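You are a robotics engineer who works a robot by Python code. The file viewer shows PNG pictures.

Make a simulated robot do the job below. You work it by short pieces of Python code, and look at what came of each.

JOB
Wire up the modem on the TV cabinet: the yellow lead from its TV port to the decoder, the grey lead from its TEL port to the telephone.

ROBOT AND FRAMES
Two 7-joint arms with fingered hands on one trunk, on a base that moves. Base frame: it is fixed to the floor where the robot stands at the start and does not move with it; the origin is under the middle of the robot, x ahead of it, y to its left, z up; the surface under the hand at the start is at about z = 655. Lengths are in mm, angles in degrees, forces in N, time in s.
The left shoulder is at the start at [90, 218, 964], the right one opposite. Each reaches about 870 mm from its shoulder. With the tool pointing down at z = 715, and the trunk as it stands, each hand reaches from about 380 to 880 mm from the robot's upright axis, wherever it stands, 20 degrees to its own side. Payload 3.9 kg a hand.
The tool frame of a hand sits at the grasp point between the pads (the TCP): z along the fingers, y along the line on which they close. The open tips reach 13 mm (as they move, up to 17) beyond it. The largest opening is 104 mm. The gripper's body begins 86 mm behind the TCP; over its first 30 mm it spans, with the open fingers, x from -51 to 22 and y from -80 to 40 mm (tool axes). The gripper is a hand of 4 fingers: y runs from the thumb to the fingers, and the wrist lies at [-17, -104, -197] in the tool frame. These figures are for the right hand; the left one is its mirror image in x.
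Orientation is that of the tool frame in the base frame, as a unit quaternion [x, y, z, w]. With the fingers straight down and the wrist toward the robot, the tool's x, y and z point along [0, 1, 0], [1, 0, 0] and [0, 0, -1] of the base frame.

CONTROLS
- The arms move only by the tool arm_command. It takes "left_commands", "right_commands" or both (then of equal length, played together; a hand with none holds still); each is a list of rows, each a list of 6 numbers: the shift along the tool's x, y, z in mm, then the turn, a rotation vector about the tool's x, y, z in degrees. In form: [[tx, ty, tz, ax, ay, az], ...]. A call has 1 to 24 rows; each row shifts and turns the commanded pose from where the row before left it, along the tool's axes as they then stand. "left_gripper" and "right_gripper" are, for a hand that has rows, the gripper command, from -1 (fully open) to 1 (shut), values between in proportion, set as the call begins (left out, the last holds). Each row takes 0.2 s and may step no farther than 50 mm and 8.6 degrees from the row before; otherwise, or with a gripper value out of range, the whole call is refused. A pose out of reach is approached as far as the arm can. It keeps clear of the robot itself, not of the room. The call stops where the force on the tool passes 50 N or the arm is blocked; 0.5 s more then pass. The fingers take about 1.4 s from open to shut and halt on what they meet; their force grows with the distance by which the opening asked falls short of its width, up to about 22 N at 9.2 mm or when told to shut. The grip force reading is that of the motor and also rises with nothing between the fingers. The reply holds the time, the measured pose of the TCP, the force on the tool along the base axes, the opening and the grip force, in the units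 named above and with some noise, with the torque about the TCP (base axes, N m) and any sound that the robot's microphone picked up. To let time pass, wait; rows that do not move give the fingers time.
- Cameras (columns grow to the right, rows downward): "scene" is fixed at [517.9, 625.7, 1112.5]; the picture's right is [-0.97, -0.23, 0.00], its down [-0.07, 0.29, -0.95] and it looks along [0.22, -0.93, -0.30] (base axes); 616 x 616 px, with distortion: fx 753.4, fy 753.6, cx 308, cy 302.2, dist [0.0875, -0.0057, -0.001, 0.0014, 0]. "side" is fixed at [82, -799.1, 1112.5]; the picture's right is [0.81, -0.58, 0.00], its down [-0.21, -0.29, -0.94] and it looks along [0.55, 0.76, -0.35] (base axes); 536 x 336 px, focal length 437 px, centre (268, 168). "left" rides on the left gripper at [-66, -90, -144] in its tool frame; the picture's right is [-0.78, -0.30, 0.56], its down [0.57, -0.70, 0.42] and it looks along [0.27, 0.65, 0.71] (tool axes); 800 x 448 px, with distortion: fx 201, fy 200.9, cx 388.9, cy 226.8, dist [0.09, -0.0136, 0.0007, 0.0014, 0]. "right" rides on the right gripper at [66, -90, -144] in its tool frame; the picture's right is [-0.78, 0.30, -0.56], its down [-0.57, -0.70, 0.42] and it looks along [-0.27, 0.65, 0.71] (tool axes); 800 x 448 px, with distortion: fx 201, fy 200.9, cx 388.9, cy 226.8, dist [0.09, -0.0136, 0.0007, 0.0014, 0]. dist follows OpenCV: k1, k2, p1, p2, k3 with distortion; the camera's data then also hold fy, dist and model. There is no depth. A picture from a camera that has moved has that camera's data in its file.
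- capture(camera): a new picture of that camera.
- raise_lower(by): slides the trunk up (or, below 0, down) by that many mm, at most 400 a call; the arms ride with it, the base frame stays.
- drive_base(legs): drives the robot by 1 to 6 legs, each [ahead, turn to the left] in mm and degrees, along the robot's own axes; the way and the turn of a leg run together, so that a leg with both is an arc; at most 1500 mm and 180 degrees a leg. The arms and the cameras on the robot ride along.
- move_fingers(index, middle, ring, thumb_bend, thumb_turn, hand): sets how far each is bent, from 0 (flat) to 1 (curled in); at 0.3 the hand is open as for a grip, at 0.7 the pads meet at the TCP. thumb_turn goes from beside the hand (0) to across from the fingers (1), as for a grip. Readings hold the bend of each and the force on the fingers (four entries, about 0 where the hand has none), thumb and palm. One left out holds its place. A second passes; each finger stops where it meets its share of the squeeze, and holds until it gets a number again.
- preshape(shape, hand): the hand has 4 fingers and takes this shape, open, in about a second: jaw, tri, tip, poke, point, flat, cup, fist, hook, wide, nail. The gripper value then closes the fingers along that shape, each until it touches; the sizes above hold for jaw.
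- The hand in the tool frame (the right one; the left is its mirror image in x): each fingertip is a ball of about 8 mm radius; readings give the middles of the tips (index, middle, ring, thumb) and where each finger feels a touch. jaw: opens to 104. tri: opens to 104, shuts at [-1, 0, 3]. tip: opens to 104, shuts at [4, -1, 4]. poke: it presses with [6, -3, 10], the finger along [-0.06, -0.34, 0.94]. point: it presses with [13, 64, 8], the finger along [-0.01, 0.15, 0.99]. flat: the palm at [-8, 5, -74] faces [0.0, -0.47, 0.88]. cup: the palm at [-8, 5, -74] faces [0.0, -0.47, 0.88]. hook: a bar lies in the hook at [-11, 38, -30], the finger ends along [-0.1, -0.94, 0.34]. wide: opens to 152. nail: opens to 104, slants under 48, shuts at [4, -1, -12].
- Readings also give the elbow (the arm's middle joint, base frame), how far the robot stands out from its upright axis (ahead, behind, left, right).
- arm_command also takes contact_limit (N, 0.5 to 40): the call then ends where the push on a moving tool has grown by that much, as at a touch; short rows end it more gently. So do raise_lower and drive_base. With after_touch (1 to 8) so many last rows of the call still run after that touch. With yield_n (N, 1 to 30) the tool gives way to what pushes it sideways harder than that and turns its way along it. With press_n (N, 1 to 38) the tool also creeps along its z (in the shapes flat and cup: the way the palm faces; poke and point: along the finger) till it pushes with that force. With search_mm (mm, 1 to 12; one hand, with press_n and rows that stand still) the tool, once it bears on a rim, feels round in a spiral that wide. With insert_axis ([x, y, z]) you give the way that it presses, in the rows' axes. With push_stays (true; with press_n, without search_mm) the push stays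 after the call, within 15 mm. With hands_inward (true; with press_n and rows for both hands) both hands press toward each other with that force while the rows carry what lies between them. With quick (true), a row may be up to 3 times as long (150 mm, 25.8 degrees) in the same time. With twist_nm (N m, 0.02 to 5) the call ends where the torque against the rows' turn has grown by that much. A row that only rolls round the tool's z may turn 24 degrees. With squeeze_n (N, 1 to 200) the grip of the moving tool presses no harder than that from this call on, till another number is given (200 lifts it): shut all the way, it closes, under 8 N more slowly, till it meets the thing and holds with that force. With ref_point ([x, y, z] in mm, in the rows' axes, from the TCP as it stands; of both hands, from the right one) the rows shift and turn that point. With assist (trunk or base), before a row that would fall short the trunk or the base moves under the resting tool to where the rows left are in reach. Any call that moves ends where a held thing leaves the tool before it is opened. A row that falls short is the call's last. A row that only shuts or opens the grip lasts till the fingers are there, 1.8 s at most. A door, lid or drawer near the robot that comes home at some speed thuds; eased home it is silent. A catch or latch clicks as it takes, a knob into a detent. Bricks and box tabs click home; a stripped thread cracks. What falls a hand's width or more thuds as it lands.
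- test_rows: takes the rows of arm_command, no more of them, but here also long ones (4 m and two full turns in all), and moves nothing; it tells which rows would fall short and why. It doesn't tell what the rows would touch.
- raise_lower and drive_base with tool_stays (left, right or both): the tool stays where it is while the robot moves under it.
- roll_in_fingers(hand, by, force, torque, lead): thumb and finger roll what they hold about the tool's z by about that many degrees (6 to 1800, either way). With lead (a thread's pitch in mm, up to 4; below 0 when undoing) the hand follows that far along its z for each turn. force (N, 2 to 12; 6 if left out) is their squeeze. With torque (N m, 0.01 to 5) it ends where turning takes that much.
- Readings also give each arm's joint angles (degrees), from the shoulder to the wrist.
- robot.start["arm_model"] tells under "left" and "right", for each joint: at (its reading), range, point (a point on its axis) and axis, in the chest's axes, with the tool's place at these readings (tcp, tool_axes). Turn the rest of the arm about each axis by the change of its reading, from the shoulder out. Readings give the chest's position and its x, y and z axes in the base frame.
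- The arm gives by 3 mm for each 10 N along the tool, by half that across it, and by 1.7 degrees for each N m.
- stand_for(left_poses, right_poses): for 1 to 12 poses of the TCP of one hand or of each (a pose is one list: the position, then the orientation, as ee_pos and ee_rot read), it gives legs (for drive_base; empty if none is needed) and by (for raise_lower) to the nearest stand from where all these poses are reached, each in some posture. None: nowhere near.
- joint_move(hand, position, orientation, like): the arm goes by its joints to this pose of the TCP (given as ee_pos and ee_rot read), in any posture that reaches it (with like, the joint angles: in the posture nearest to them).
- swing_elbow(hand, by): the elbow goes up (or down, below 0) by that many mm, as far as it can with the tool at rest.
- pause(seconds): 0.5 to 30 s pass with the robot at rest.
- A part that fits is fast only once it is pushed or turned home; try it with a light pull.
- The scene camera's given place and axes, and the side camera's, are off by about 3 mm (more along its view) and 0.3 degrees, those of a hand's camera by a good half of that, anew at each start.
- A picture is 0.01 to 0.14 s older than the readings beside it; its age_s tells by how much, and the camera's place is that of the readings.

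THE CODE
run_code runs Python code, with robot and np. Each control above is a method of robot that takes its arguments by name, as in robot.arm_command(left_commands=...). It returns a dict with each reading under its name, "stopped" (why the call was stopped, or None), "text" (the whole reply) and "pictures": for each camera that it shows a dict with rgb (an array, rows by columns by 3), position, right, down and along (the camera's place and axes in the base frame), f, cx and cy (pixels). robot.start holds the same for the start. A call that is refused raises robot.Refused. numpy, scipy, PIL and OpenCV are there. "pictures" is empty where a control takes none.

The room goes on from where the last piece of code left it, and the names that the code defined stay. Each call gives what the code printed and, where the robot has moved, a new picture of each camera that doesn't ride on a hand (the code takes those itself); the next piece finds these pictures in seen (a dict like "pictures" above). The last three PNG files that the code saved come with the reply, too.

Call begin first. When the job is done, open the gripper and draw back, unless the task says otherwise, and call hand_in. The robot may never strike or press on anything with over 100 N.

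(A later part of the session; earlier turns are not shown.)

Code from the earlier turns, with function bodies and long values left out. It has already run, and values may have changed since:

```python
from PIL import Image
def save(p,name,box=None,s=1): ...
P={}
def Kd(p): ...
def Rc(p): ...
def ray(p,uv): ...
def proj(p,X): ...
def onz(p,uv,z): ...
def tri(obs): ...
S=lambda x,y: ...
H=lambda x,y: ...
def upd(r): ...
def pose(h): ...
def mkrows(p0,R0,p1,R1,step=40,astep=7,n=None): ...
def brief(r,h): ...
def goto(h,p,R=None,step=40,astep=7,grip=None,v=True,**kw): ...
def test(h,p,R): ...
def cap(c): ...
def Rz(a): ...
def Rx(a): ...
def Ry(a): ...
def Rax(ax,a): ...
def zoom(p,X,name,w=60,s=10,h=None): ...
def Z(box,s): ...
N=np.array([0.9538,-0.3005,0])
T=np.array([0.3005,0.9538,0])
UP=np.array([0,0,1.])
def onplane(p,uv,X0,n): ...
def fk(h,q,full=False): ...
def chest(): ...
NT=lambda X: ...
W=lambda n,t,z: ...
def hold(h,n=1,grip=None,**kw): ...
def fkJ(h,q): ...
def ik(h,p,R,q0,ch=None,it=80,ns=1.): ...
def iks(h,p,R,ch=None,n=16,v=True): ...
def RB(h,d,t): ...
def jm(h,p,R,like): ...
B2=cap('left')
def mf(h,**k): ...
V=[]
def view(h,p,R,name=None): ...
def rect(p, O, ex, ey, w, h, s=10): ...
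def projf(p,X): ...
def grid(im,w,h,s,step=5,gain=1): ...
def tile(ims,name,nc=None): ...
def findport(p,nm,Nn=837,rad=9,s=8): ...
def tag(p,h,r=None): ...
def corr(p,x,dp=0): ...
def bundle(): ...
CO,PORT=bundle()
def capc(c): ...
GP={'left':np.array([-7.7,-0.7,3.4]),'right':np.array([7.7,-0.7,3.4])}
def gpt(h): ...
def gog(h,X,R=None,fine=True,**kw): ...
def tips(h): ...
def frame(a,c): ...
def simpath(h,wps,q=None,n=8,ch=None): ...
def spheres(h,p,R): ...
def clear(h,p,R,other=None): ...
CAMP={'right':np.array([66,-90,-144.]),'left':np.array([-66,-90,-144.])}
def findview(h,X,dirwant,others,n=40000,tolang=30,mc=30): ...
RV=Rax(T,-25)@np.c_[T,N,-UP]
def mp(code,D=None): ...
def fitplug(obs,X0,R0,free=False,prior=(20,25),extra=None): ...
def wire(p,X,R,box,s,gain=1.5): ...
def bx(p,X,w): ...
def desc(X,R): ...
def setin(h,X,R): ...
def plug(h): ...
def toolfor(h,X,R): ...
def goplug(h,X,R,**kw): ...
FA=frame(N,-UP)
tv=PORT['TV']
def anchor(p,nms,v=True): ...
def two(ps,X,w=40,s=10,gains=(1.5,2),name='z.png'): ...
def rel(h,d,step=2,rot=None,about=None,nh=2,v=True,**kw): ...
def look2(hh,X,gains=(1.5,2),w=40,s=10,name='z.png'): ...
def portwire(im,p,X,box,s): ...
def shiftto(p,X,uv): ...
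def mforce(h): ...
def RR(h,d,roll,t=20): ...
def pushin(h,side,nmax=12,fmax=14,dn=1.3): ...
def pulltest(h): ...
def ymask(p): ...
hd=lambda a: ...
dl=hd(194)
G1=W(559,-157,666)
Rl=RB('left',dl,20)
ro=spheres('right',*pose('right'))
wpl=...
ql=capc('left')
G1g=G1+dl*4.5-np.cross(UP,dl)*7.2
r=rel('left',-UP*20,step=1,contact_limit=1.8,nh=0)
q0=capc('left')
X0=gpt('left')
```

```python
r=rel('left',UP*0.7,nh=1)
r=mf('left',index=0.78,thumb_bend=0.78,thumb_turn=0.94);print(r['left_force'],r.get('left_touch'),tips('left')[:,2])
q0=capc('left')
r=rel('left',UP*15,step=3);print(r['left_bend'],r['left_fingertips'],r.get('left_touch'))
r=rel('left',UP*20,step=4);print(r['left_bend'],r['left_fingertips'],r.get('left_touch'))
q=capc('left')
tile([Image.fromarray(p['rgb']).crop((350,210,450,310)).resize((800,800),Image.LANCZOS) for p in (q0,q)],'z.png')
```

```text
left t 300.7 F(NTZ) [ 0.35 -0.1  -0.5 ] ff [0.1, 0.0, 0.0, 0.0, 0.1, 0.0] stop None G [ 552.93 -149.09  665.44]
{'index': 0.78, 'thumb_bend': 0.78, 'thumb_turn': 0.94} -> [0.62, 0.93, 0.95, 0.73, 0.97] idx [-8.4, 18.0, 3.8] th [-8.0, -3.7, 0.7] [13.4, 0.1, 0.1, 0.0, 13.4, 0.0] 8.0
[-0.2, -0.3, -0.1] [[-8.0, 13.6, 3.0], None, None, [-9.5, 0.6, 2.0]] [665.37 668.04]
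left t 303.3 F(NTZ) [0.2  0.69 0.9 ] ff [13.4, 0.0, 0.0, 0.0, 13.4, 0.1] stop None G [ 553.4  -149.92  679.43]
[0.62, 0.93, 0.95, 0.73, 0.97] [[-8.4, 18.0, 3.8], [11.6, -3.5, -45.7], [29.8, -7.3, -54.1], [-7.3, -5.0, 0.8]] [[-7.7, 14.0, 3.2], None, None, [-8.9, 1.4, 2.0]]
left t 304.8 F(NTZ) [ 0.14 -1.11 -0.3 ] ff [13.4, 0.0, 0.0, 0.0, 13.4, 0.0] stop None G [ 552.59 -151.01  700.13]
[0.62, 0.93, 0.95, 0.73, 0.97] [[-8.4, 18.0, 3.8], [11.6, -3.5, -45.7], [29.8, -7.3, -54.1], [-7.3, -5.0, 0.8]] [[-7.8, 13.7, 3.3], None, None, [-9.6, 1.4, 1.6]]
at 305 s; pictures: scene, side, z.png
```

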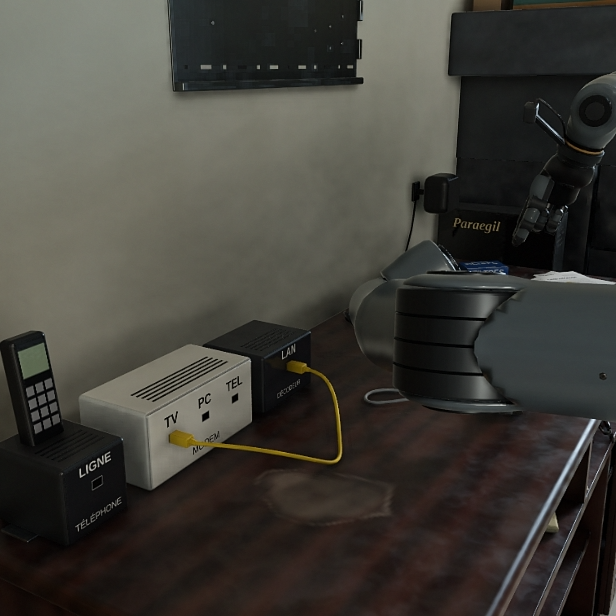

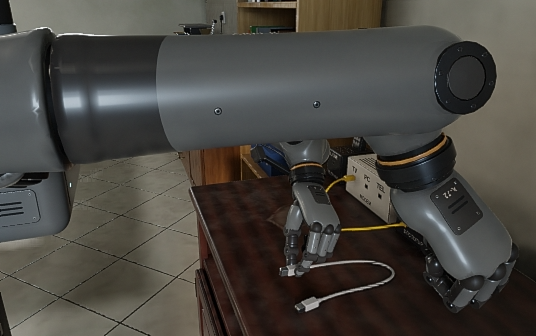

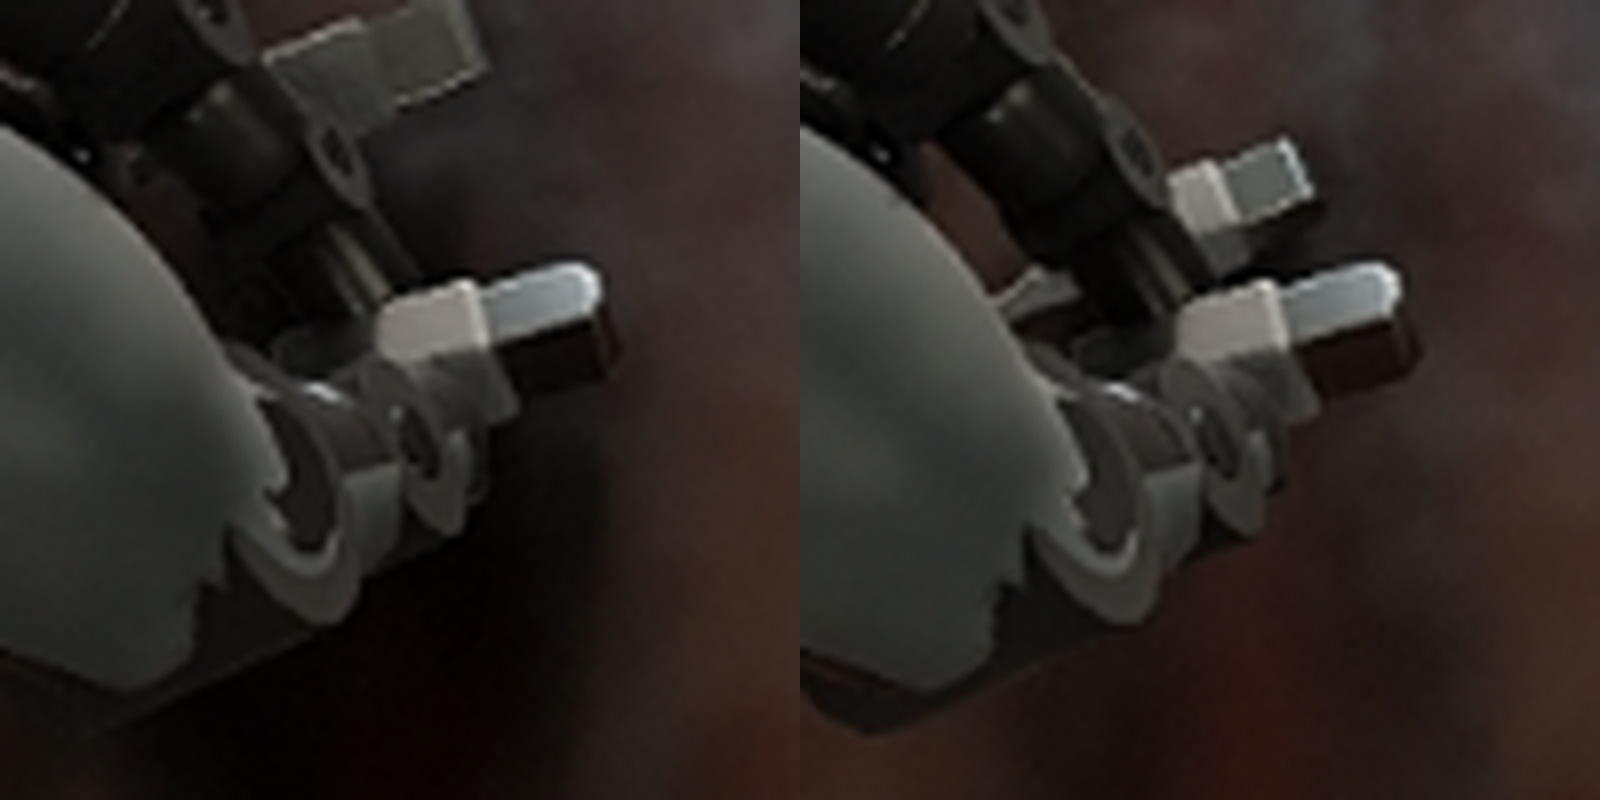

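```python
def hline(obs):
    A=[];b=[]
    for p,uv in obs:
        o,v=ray(p,uv);n=np.array([-v[1],v[0]]);n/=np.linalg.norm(n);A.append(n);b.append(n@o[:2])
    x,res,_,_=np.linalg.lstsq(np.array(A),np.array(b),rcond=None);return NT([*x,0]),np.array(A)@x-b
print('front edge of side panel',hline([(corr(B2,CO['left']),H(680,200)),(corr(V[1],CO['left']),H(710,200)),(corr(P['side'],CO['side']),(200+470/5,100+100/5)),(corr(P['right'],CO['right']),H(345,80))]))
print('back edge',hline([(corr(B2,CO['left']),H(875,200)),(corr(V[1],CO['left']),H(1012,60)),(corr(P['side'],CO['side']),(200+870/5,100+100/5)),(corr(P['right'],CO['right']),H(547,30))]))
RAl=FA@frame([-0.94,-0.1,0.31],[-0.08,0.99,0.14]).T
lig=PORT['LIGNE']
wpl=[(W(560,-70,725),RR('left',hd(180),0)),(W(570,30,735),RR('left',hd(140),15)),(W(590,140,735),RR('left',hd(90),40)),(W(620,260,740),RR('left',hd(45),70)),(W(740,277,740),RAl),(W(824,280,712),RAl)]
simpath('left',wpl)
for X,R in wpl:print(clear('left',X-R@GP['left'],R),NT(X+R@(CAMP['left']-GP['left'])))
```

```text
front edge of side panel (array([815.32, 506.86,   0.  ]), array([ 1.63,  1.26, -3.01,  0.16]))
back edge (array([1091.92,  498.93,    0.  ]), array([ 1.52, -2.07,  2.44, -1.84]))
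[ 88.  30. -93.  69. -37.  57. 131.] minmargin 22 err 0.0 elbow [465. 317. 964.] wrist [651.  34. 904.]
[ 96.  25. -98.  58. -45.  89. 103.] minmargin 26 err 0.0 elbow [466. 280. 992.] wrist [675.  12. 935.]
[ 106.   42. -102.   93.  -77.   82.   78.] minmargin 26 err 0.0 elbow [ 442.  348. 1061.] wrist [554.  49. 939.]
[  86.   93.  -95.  127. -111.   44.   36.] minmargin 17 err 0.0 elbow [ 274.  543. 1034.] wrist [461. 290. 899.]
[ 59.  74. -75.  73. -37.  58. -81.] minmargin 22 err 0.0 elbow [336. 522. 937.] wrist [665. 446. 871.]
[ 64.  51. -74.  37. -38.  70. -89.] minmargin 35 err 0.0 elbow [409. 442. 894.] wrist [749. 449. 843.]
{'table': np.float64(56.478483091312), 'dev': np.float64(184.84797150863668)} [555.65  19.3  883.45]
{'table': np.float64(66.28100584376921), 'dev': np.float64(189.98759402424875)} [595.76  67.47 911.16]
{'table': np.float64(56.900260494948384), 'dev': np.float64(230.26947919917006)} [556.58 144.38 913.78]
{'table': np.float64(40.92506257710363), 'dev': np.float64(204.3683158060963)} [539.42 346.79 878.11]
{'table': np.float64(30.0691276980059), 'dev': np.float64(47.24998517014417)} [758.16 424.88 844.44]
{'table': np.float64(2.0691276980059), 'dev': np.float64(-0.11704282556195267)} [842.16 427.88 816.44]
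at 305 s; pictures: none, as the robot has not moved
```

```python
ims=[]
for X,R in wpl[:4]:
    r=gog('left',X,R,fine=False,step=12,astep=4);print(r['left_finger forces'],r['left_fingertips'][0],r['left_fingertips'][3],r['left_joint angles'])
    s=capc('side');ims.append(Image.fromarray(s['rgb']).crop((200,150,440,330)).resize((720,540),Image.LANCZOS))
    if r['stopped']:break
tile(ims,'z.png',2)
hold('left',2);ql=capc('left');save(ql,'l.png',s=2)
```

```text
left t 306.6 pos [520.8, -237.1, 727.1] F [0.5, 0.3, 0.0] T [0.02, -0.03, 0.03] open 8.0 gf 13.2 stop None
  G [ 513.02 -233.87  726.51] NT [559.59 -68.9  726.51]
[13.5, 0.0, 0.0, 0.0, 13.3, 0.1] [-8.4, 18.0, 3.8] [-8.0, -4.0, 0.8] [82.1, 29.2, -82.4, 67.5, -48.9, 62.2, 135.9]
left t 309.3 pos [557.0, -149.9, 736.2] F [0.1, -0.7, 0.8] T [0.02, -0.01, 0.01] open 8.0 gf 13.5 stop None
  G [ 553.17 -142.38  735.87] NT [570.4   30.43 735.87]
[13.4, 0.0, 0.1, 0.0, 13.4, 0.0] [-8.4, 18.0, 3.8] [-8.0, -4.0, 0.8] [90.8, 24.4, -88.4, 56.2, -53.9, 92.8, 105.3]
left t 312.7 pos [600.1, -52.4, 734.2] F [-0.7, -0.5, -0.7] T [-0.01, -0.04, 0.0] open 8.0 gf 13.3 stop None
  G [603.46 -44.65 734.19] NT [588.99 138.75 734.19]
[13.3, 0.0, 0.0, 0.1, 13.4, 0.1] [-8.4, 18.0, 3.8] [-8.0, -4.0, 0.8] [99.3, 42.7, -94.4, 92.3, -81.9, 87.7, 79.1]
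left t 316.1 pos [662.7, 59.0, 738.7] F [-0.7, 0.1, -0.9] T [-0.02, -0.02, 0.02] open 7.9 gf 13.7 stop None
  G [670.51  62.18 739.17] NT [620.85 260.79 739.17]
[13.6, 0.1, 0.0, 0.1, 13.4, 0.0] [-8.4, 18.0, 3.8] [-7.2, -4.7, 1.3] [89.9, 93.0, -98.6, 127.2, -111.1, 42.8, 36.4]
at 317 s; pictures: scene, side, z.png, l.png
```

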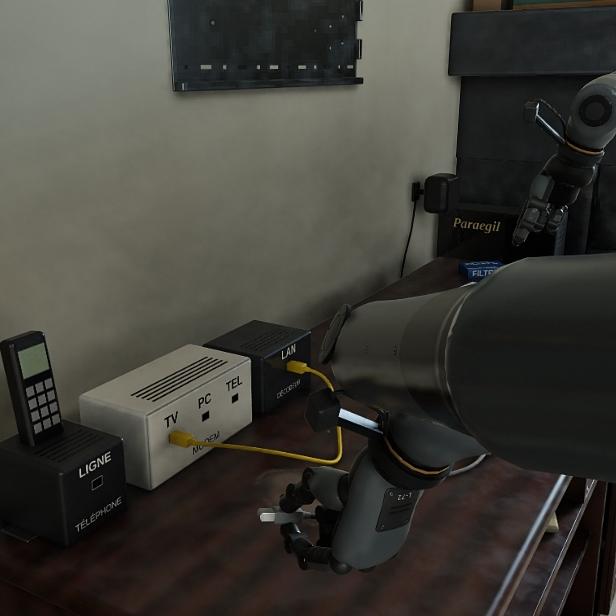

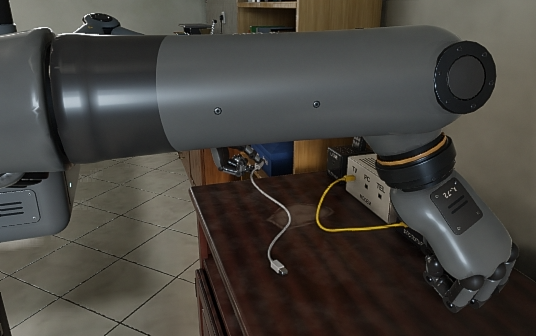

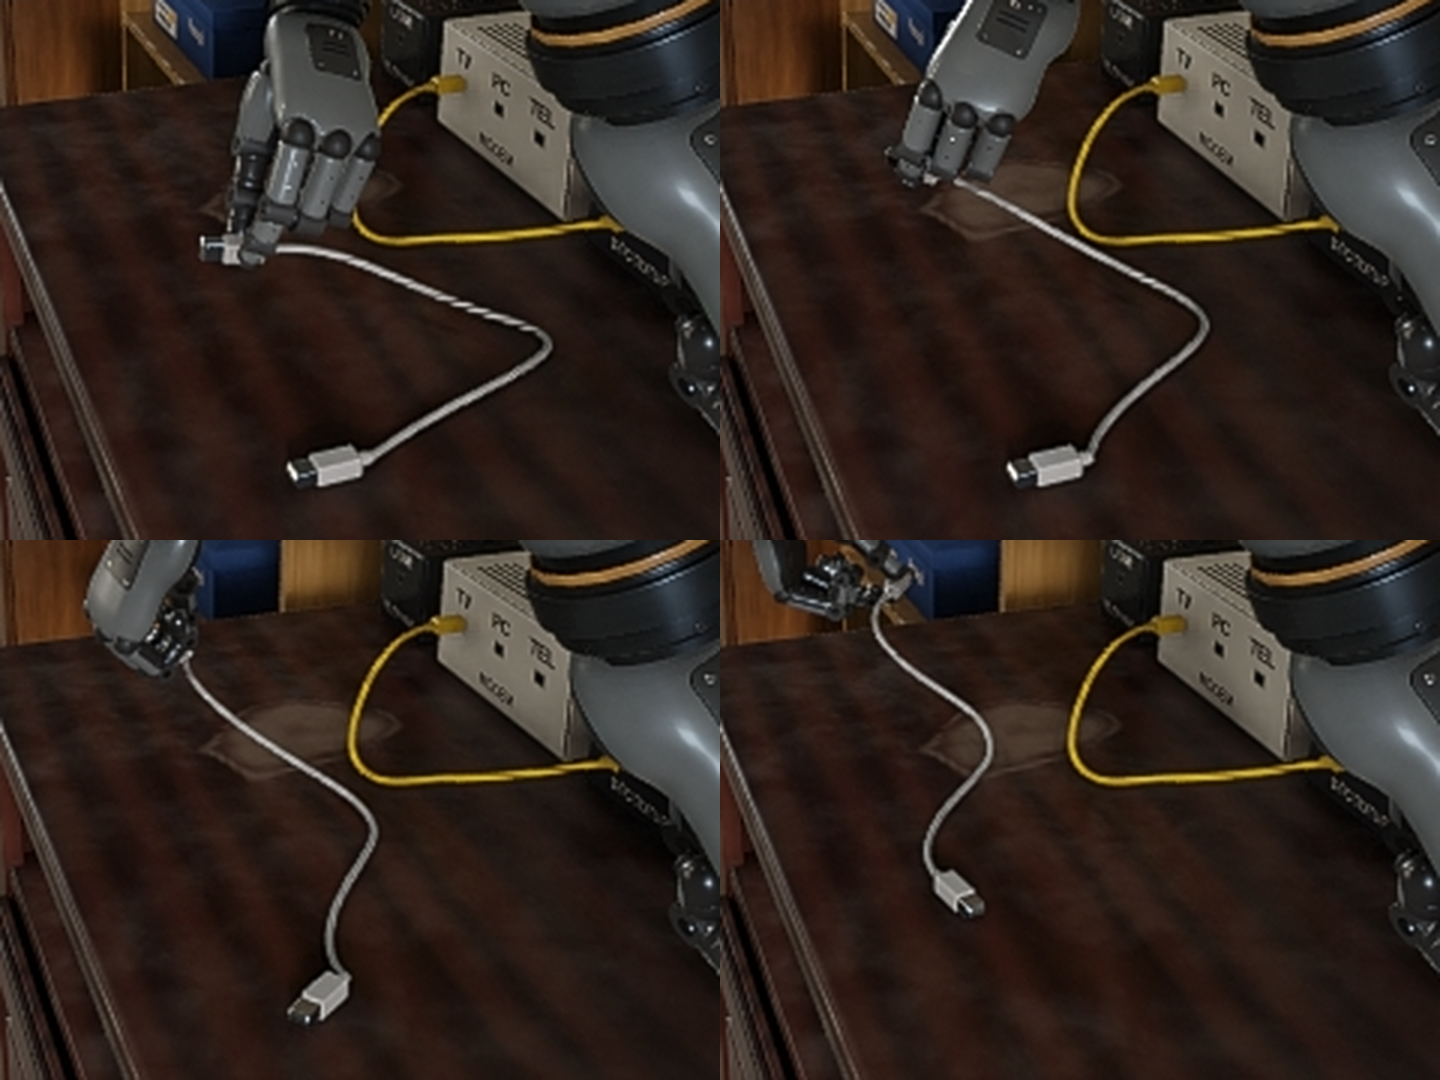

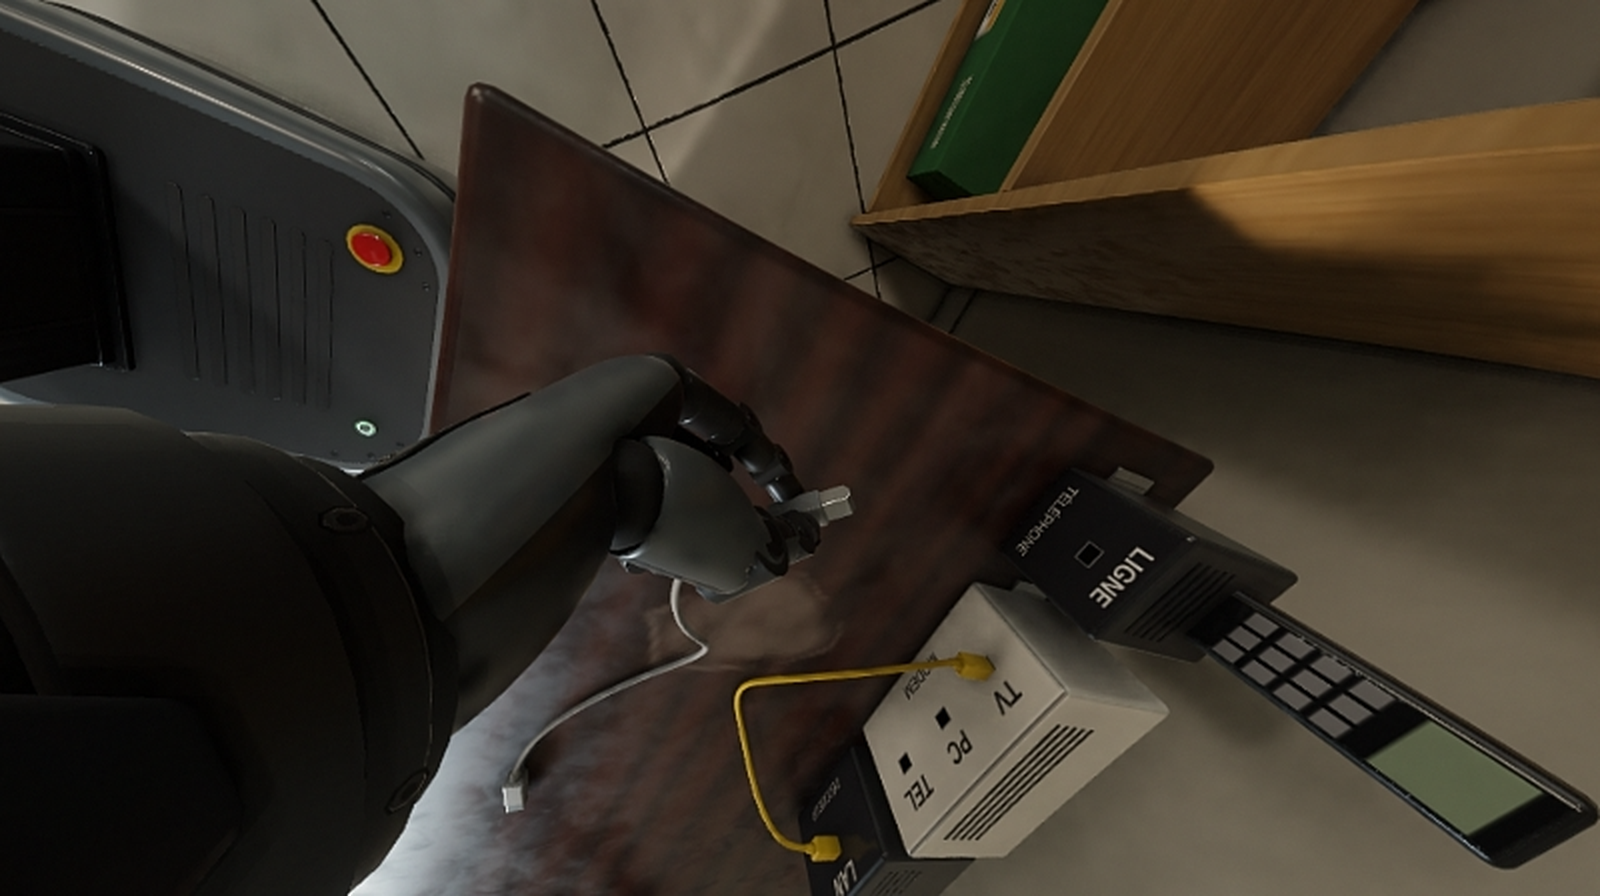

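```python
r=gog('left',*wpl[4],step=12,astep=4);print(r['left_finger forces'],r['left_fingertips'][0],r['left_fingertips'][3],r['left_joint angles'],NT(r['left_elbow']))
wp=[(W(680,-120,860),Rz(-40)@RV),(W(762,150,775),RV)]
simpath('right',wp)
lo=spheres('left',*pose('left'))
for X,R in wp:print(clear('right',X-R@GP['right'],R,lo))
r=gog('right',*wp[0],fine=False)
r=gog('right',*wp[1],step=25);print(r['right_joint angles'],r['left_finger forces'])
(qr,ql),(zr,zl)=look2(['right','left'],gpt('left')+N*8,gains=(1.5,2));save(qr,'r.png',s=2)
```

```text
left t 321.9 pos [781.5, 46.1, 738.1] F [-0.2, 0.2, 0.1] T [0.02, 0.03, 0.01] open 7.3 gf 12.9 stop None
  G [789.27  42.8  737.87] NT [739.95 278.   737.87]
[13.6, 0.0, 0.0, 0.0, 13.5, 0.1] [-8.4, 18.0, 3.8] [-7.2, -4.7, 1.3] [67.1, 75.3, -87.2, 75.1, -28.8, 55.1, -84.9] [336.89 519.76 957.7 ]
[ 104.   66.  -87.  111. -129.   99.  -78.] minmargin 16 err 0.0 elbow [ 384. -326. 1077.] wrist [527. -24. 997.]
[ 110.   28. -102.   80. -130.   59.  -83.] minmargin 20 err 0.0 elbow [ 450. -151. 1067.] wrist [583. 125. 912.]
{'table': np.float64(191.6583610292082), 'dev': np.float64(185.57042095012255), 'hand': np.float64(322.704515632182)}
{'table': np.float64(106.65836102920821), 'dev': np.float64(63.317235683139856), 'hand': np.float64(107.7481795077642)}
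right t 324.2 pos [604.7, -322.0, 864.0] F [0.6, -0.2, -0.7] T [0.0, 0.0, -0.02] open 24.0 gf 0.0 stop None
  G [ 611.65 -318.58  860.63] NT [ 679.12 -120.06  860.63]
right t 328.8 pos [769.6, -93.7, 777.8] F [0.0, -0.4, -0.5] T [-0.01, 0.0, -0.03] open 24.0 gf 0.2 stop None
  G [772.66 -86.58 774.45] NT [762.98 149.61 774.45]
[91.2, 31.0, -78.0, 82.7, -146.1, 70.0, -96.3] [13.6, 0.0, 0.1, 0.0, 13.5, 0.1]
at 329 s; pictures: scene, side, z.png, r.png
```

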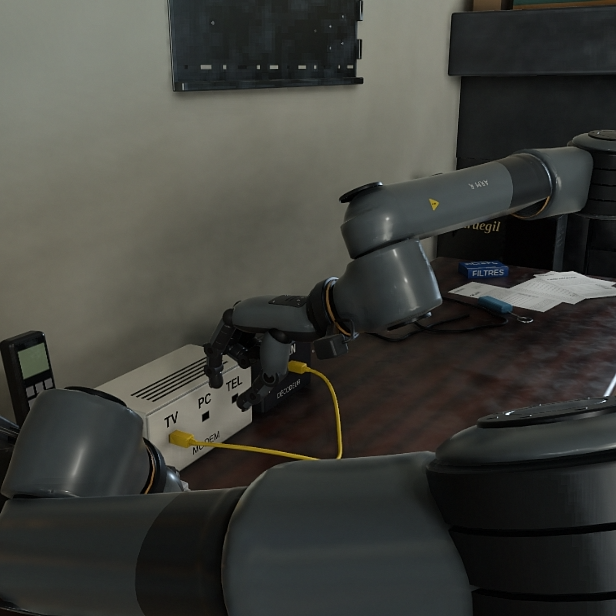

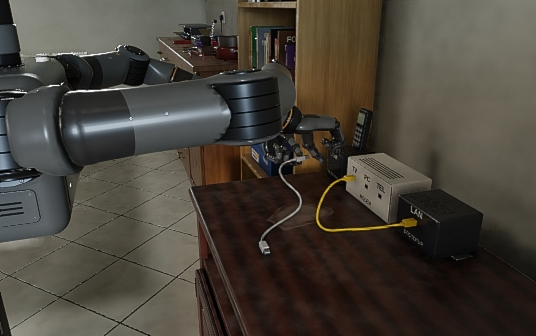

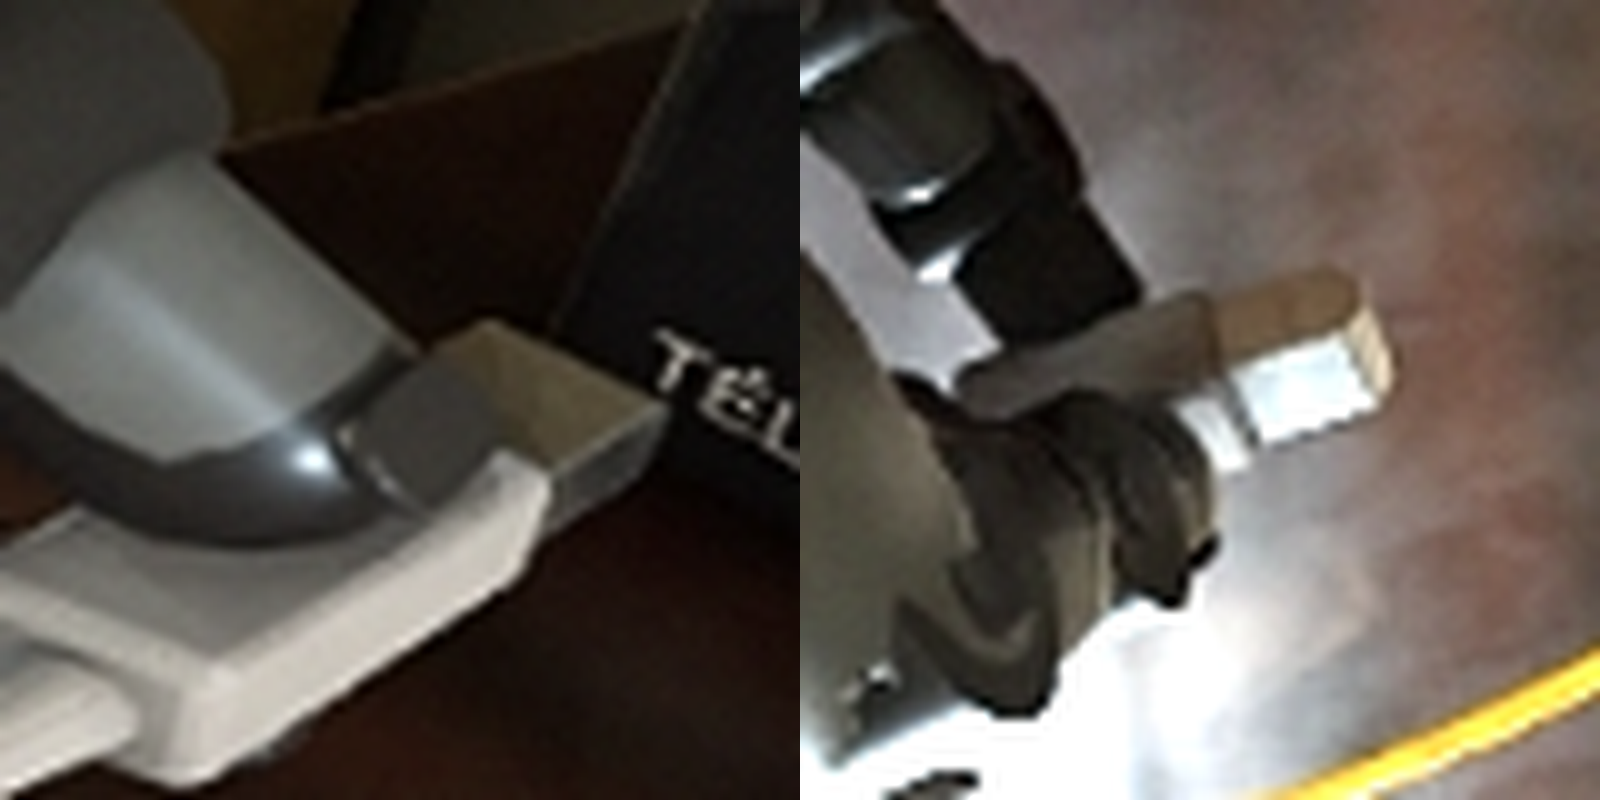

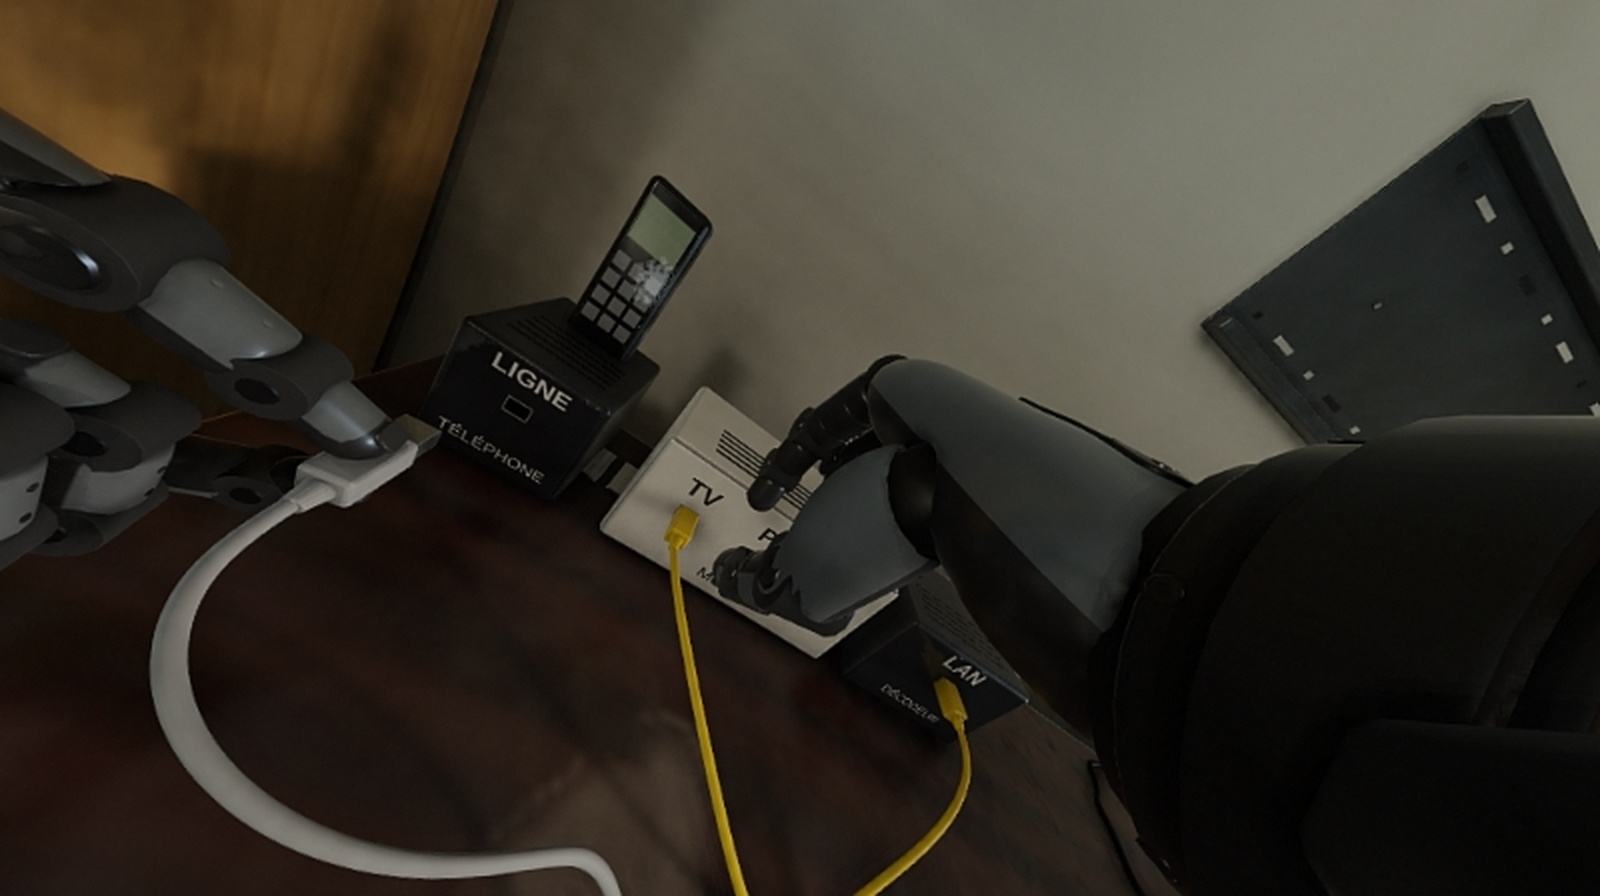

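```python
qr2=anchor(qr,['LIGNE']);ql2=anchor(ql,['LIGNE','PC'])
obs=[(qr2,c,zr(*u)) for c,u in {'B+-':(205,675),'B++':(180,788),'F+-':(550,480),'F++':(522,575),'N--':(490,320),'N+-':(672,405),'N++':(640,478)}.items()]
obs+=[(ql2,c,zl(*u)) for c,u in {'N--':(1345,335),'N+-':(1378,405),'F--':(1218,378),'F+-':(1253,462),'F-+':(1203,290),'B-+':(958,372),'N-+':(1325,265)}.items()]
X,R=fitplug(obs,gpt('left')+N*14,FA);desc(X,R);setin('left',X,R)
print(clear('left',*toolfor('left',lig,FA)))
r=goplug('left',lig-N*33+UP*18,FA,step=10,astep=3)
r=goplug('left',lig-N*28,FA,step=2,contact_limit=2.5)
(qr,ql),(zr,zl)=look2(['right','left'],lig-N*22,gains=(2,2.5));save(ql,'l.png',s=2)
```

```text
right LIGNE (0.92, array([837.83, 276.88, 705.75]))
 shift [ 0.2  -0.39  0.1 ]
left LIGNE (0.83, array([837.83, 275.13, 706.62]))
left PC (0.92, array([837.83, 100.  , 705.75]))
 shift [ 0.13  1.99 -0.27]
rms px 0.45 sd [0.21 0.15 0.21 1.28 0.75 0.44] 
front [750.72 275.93 730.83] a [1.   0.03 0.08] b [ 0.03 -1.    0.04] c [ 0.08 -0.04 -1.  ] yaw 1.7 pitch 4.5 roll(b up) 2.2
in tool [-17.54   4.83   9.72] [-0.95 -0.17  0.27] [-0.12  0.97  0.19]
{'table': np.float64(6.526633505304517), 'dev': np.float64(-7.3015095358563045)}
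left t 332.2 pos [834.4, 29.9, 731.7] F [-1.5, -0.6, 0.5] T [-0.02, 0.03, 0.0] open 7.3 gf 13.5 stop None
  G [842.03  26.41 730.7 ] NT [795.19 278.22 730.7 ]
front [805.18 275.99 722.78] a [ 1.   -0.   -0.01] b [-0. -1.  0.] c [-0.01 -0.   -1.  ] yaw -0.1 pitch -0.4 roll(b up) 0.0
  fingers [13.7, 0.0, 0.1, 0.1, 13.5, 0.0] [[-8.4, 13.7, 2.7], None, None, [-7.8, 1.7, 1.5]]
left t 336.3 pos [839.4, 30.0, 714.9] F [0.3, 0.9, -0.1] T [0.02, -0.01, 0.01] open 7.2 gf 13.9 stop None
  G [847.04  26.51 713.98] NT [799.94 279.82 713.98]
front [810.01 277.61 706.16] a [ 1. -0.  0.] b [-0. -1. -0.] c [ 0.  0. -1.] yaw -0.0 pitch 0.1 roll(b up) -0.0
  fingers [13.8, 0.1, 0.1, 0.0, 13.6, 0.0] [[-7.9, 13.7, 3.3], None, None, [-7.8, 1.1, 1.7]]
at 336 s; pictures: scene, side, z.png, l.png
```

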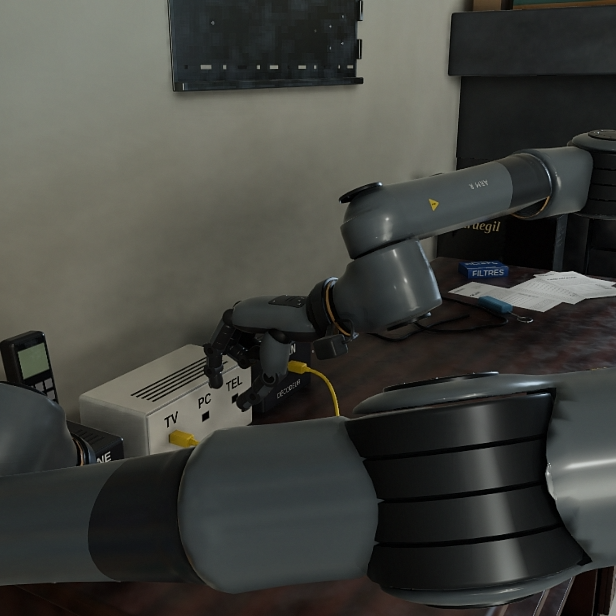

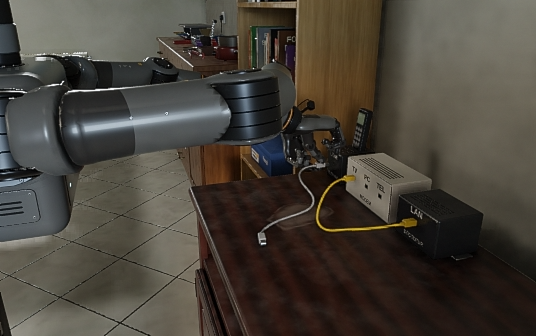

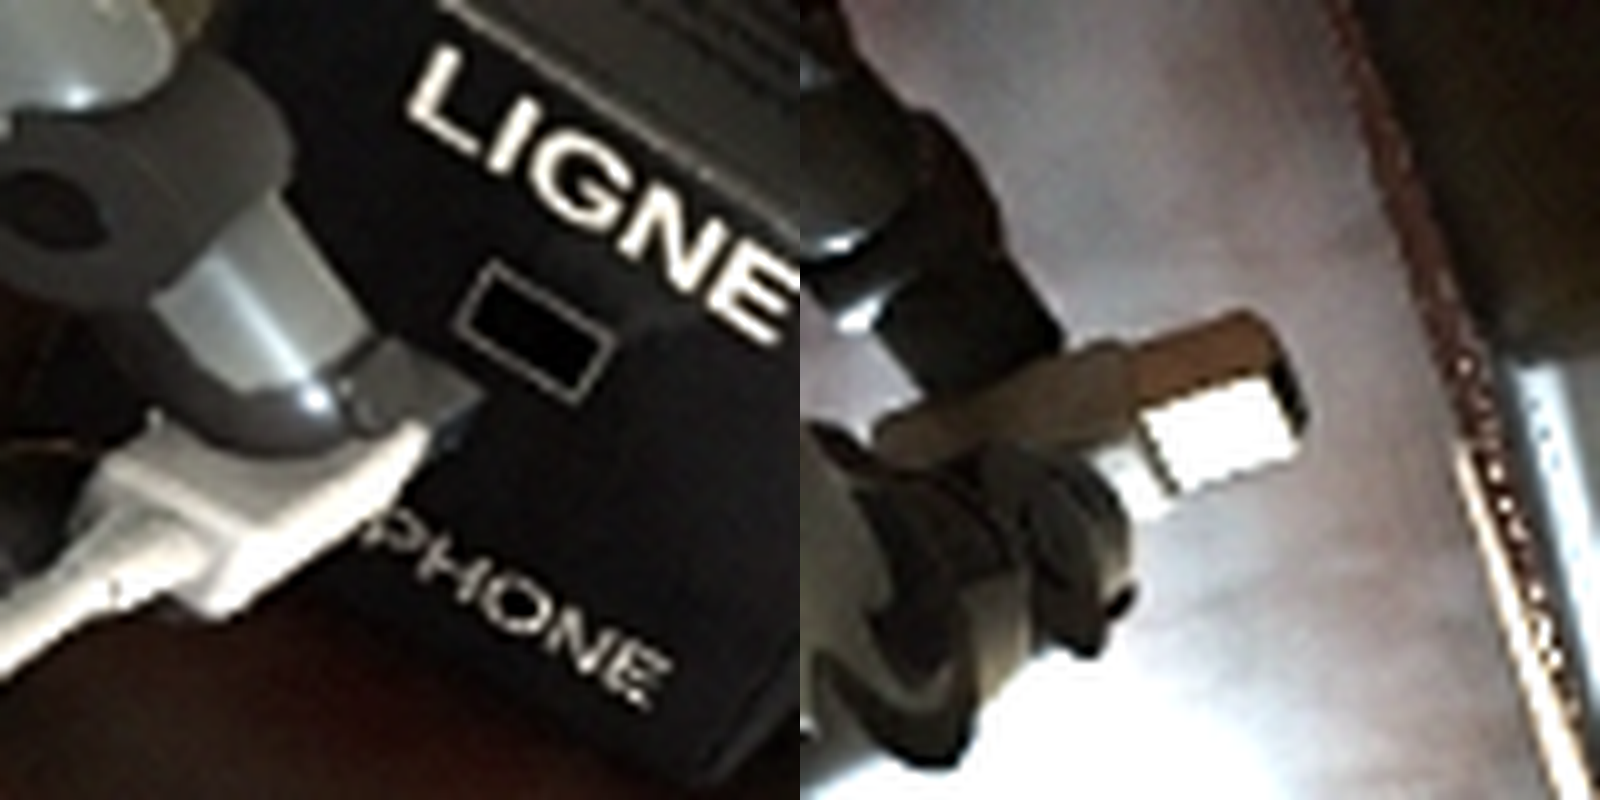

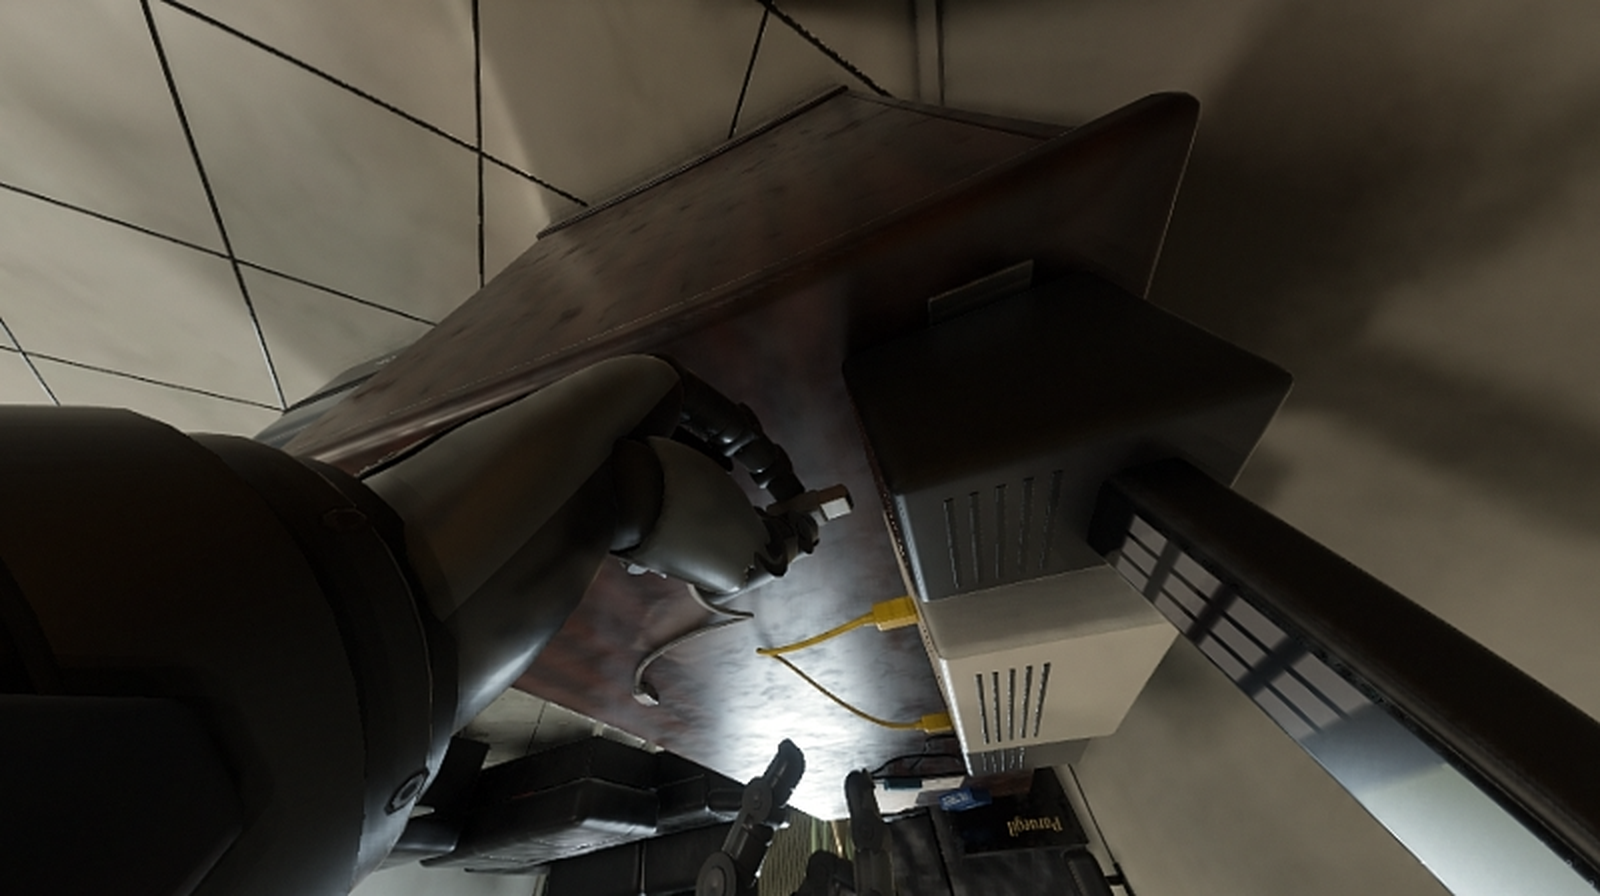

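```python
qr2=anchor(qr,['LIGNE'])
bt=bx(ql,tv-N*12,30);bl=bx(ql,lig-N*22,40);br=bx(qr,lig-N*22,40)
obs=[(qr2,c,zr(*u)) for c,u in {'B+-':(240,540),'B--':(103,465),'B++':(210,620),'B-+':(70,530),'F+-':(432,430),'F++':(403,505),'N--':(390,335),'N+-':(490,390),'N++':(462,442)}.items()]
obs+=[(ql,c,zl(*u)) for c,u in {'N--':(1263,378),'N+-':(1297,452),'F--':(1135,428),'F+-':(1170,510),'F-+':(1120,342),'B-+':(878,425),'N-+':(1245,312)}.items()]
X,R=fitplug(obs,*plug('left'));desc(X,R);print('nose rel port',NT(X+R[:,0]*13-lig))
tile([portwire(wire(qr2,X,R,br,10,2),qr2,lig,br,10),portwire(wire(ql,X,R,bl,10,2.5),ql,lig,bl,10)],'z.png')
tile([wire(ql,tv-N*0.3,FA,bt,12,1.5),wire(qr2,tv-N*.3,FA,bx(qr,tv-N*12,30),12,1.5)],'z2.png')
```

```text
right LIGNE (0.91, array([837.83, 276.88, 705.62]))
 shift [ 0.25 -0.37  0.18]
rms px 0.65 sd [0.25 0.21 0.25 1.67 0.87 0.65] 
front [810.24 277.18 705.18] a [ 1.   -0.    0.02] b [-0. -1. -0.] c [ 0.02  0.   -1.  ] yaw -0.3 pitch 1.2 roll(b up) -0.2
nose rel port [-15.11   0.53  -0.17]
at 336 s; pictures: z.png, z2.png
```

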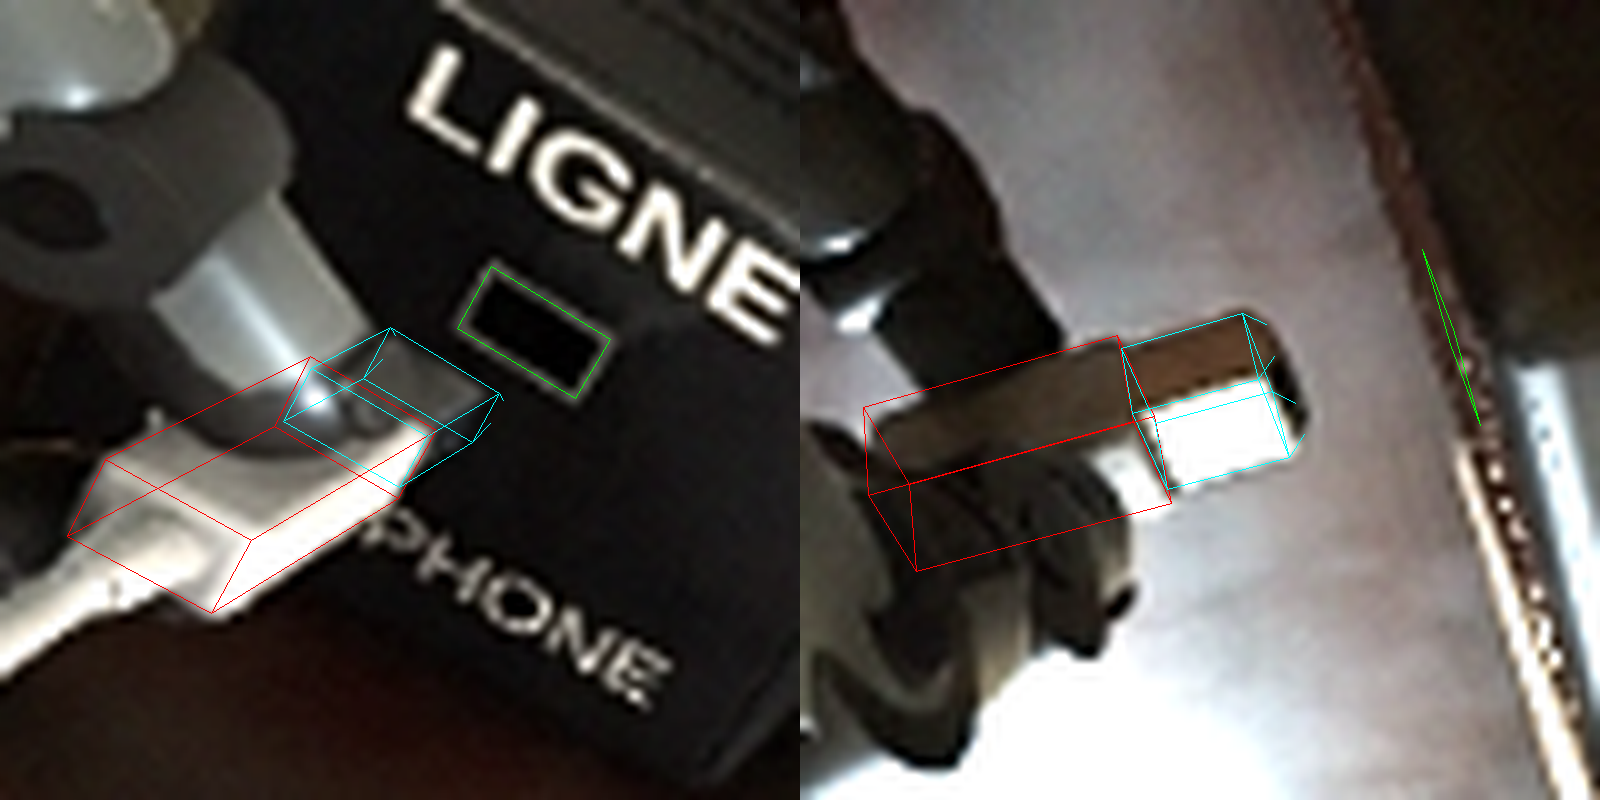

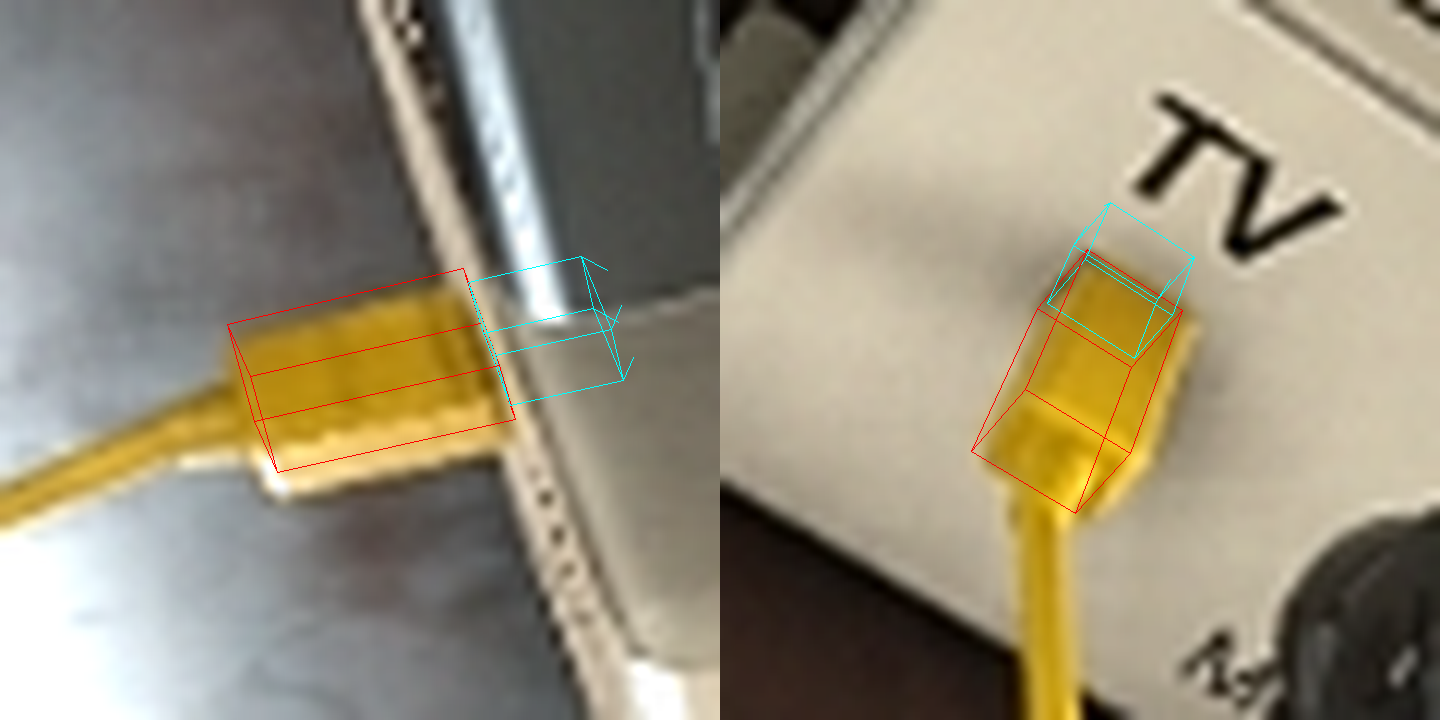

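```python
setin('left',X,R)
r=rel('left',N*12-T*0.4+UP*0.1,step=1.5,contact_limit=3)
r=rel('left',N*11,step=0.7,contact_limit=3)
print(r['left_fingertips'],r.get('left_touch'));desc(*plug('left'))
(qr,ql),(zr,zl)=look2(['right','left'],lig-N*12,gains=(2,2.5))
```

```text
in tool [-17.75   5.69  10.38] [-0.94 -0.19  0.27] [-0.14  0.97  0.2 ]
left t 338.7 F(NTZ) [ 0.41  0.02 -0.3 ] ff [13.8, 0.0, 0.0, 0.0, 13.6, 0.0] stop None G [811.54 277.92 714.58]
left t 340.8 F(NTZ) [-1.4  -0.23 -0.9 ] ff [14.0, 0.1, 0.0, 0.0, 13.9, 0.0] stop stopped in row 8 (left hand): the force on the tool changed by as much as was asked; the commanded pose now lies on the row's line, as far along as the tool got G [814.97 278.69 713.38]
[[-8.4, 18.0, 3.8], [11.6, -3.5, -45.7], [29.8, -7.3, -54.1], [-5.7, -3.5, 1.0]] [[-8.0, 14.8, 3.4], None, None, [-7.3, 1.8, 2.2]]
front [825.27 276.04 704.58] a [ 1.   -0.    0.02] b [-0. -1. -0.] c [ 0.02  0.   -1.  ] yaw -0.3 pitch 1.2 roll(b up) -0.2
at 341 s; pictures: scene, side, z.png
```

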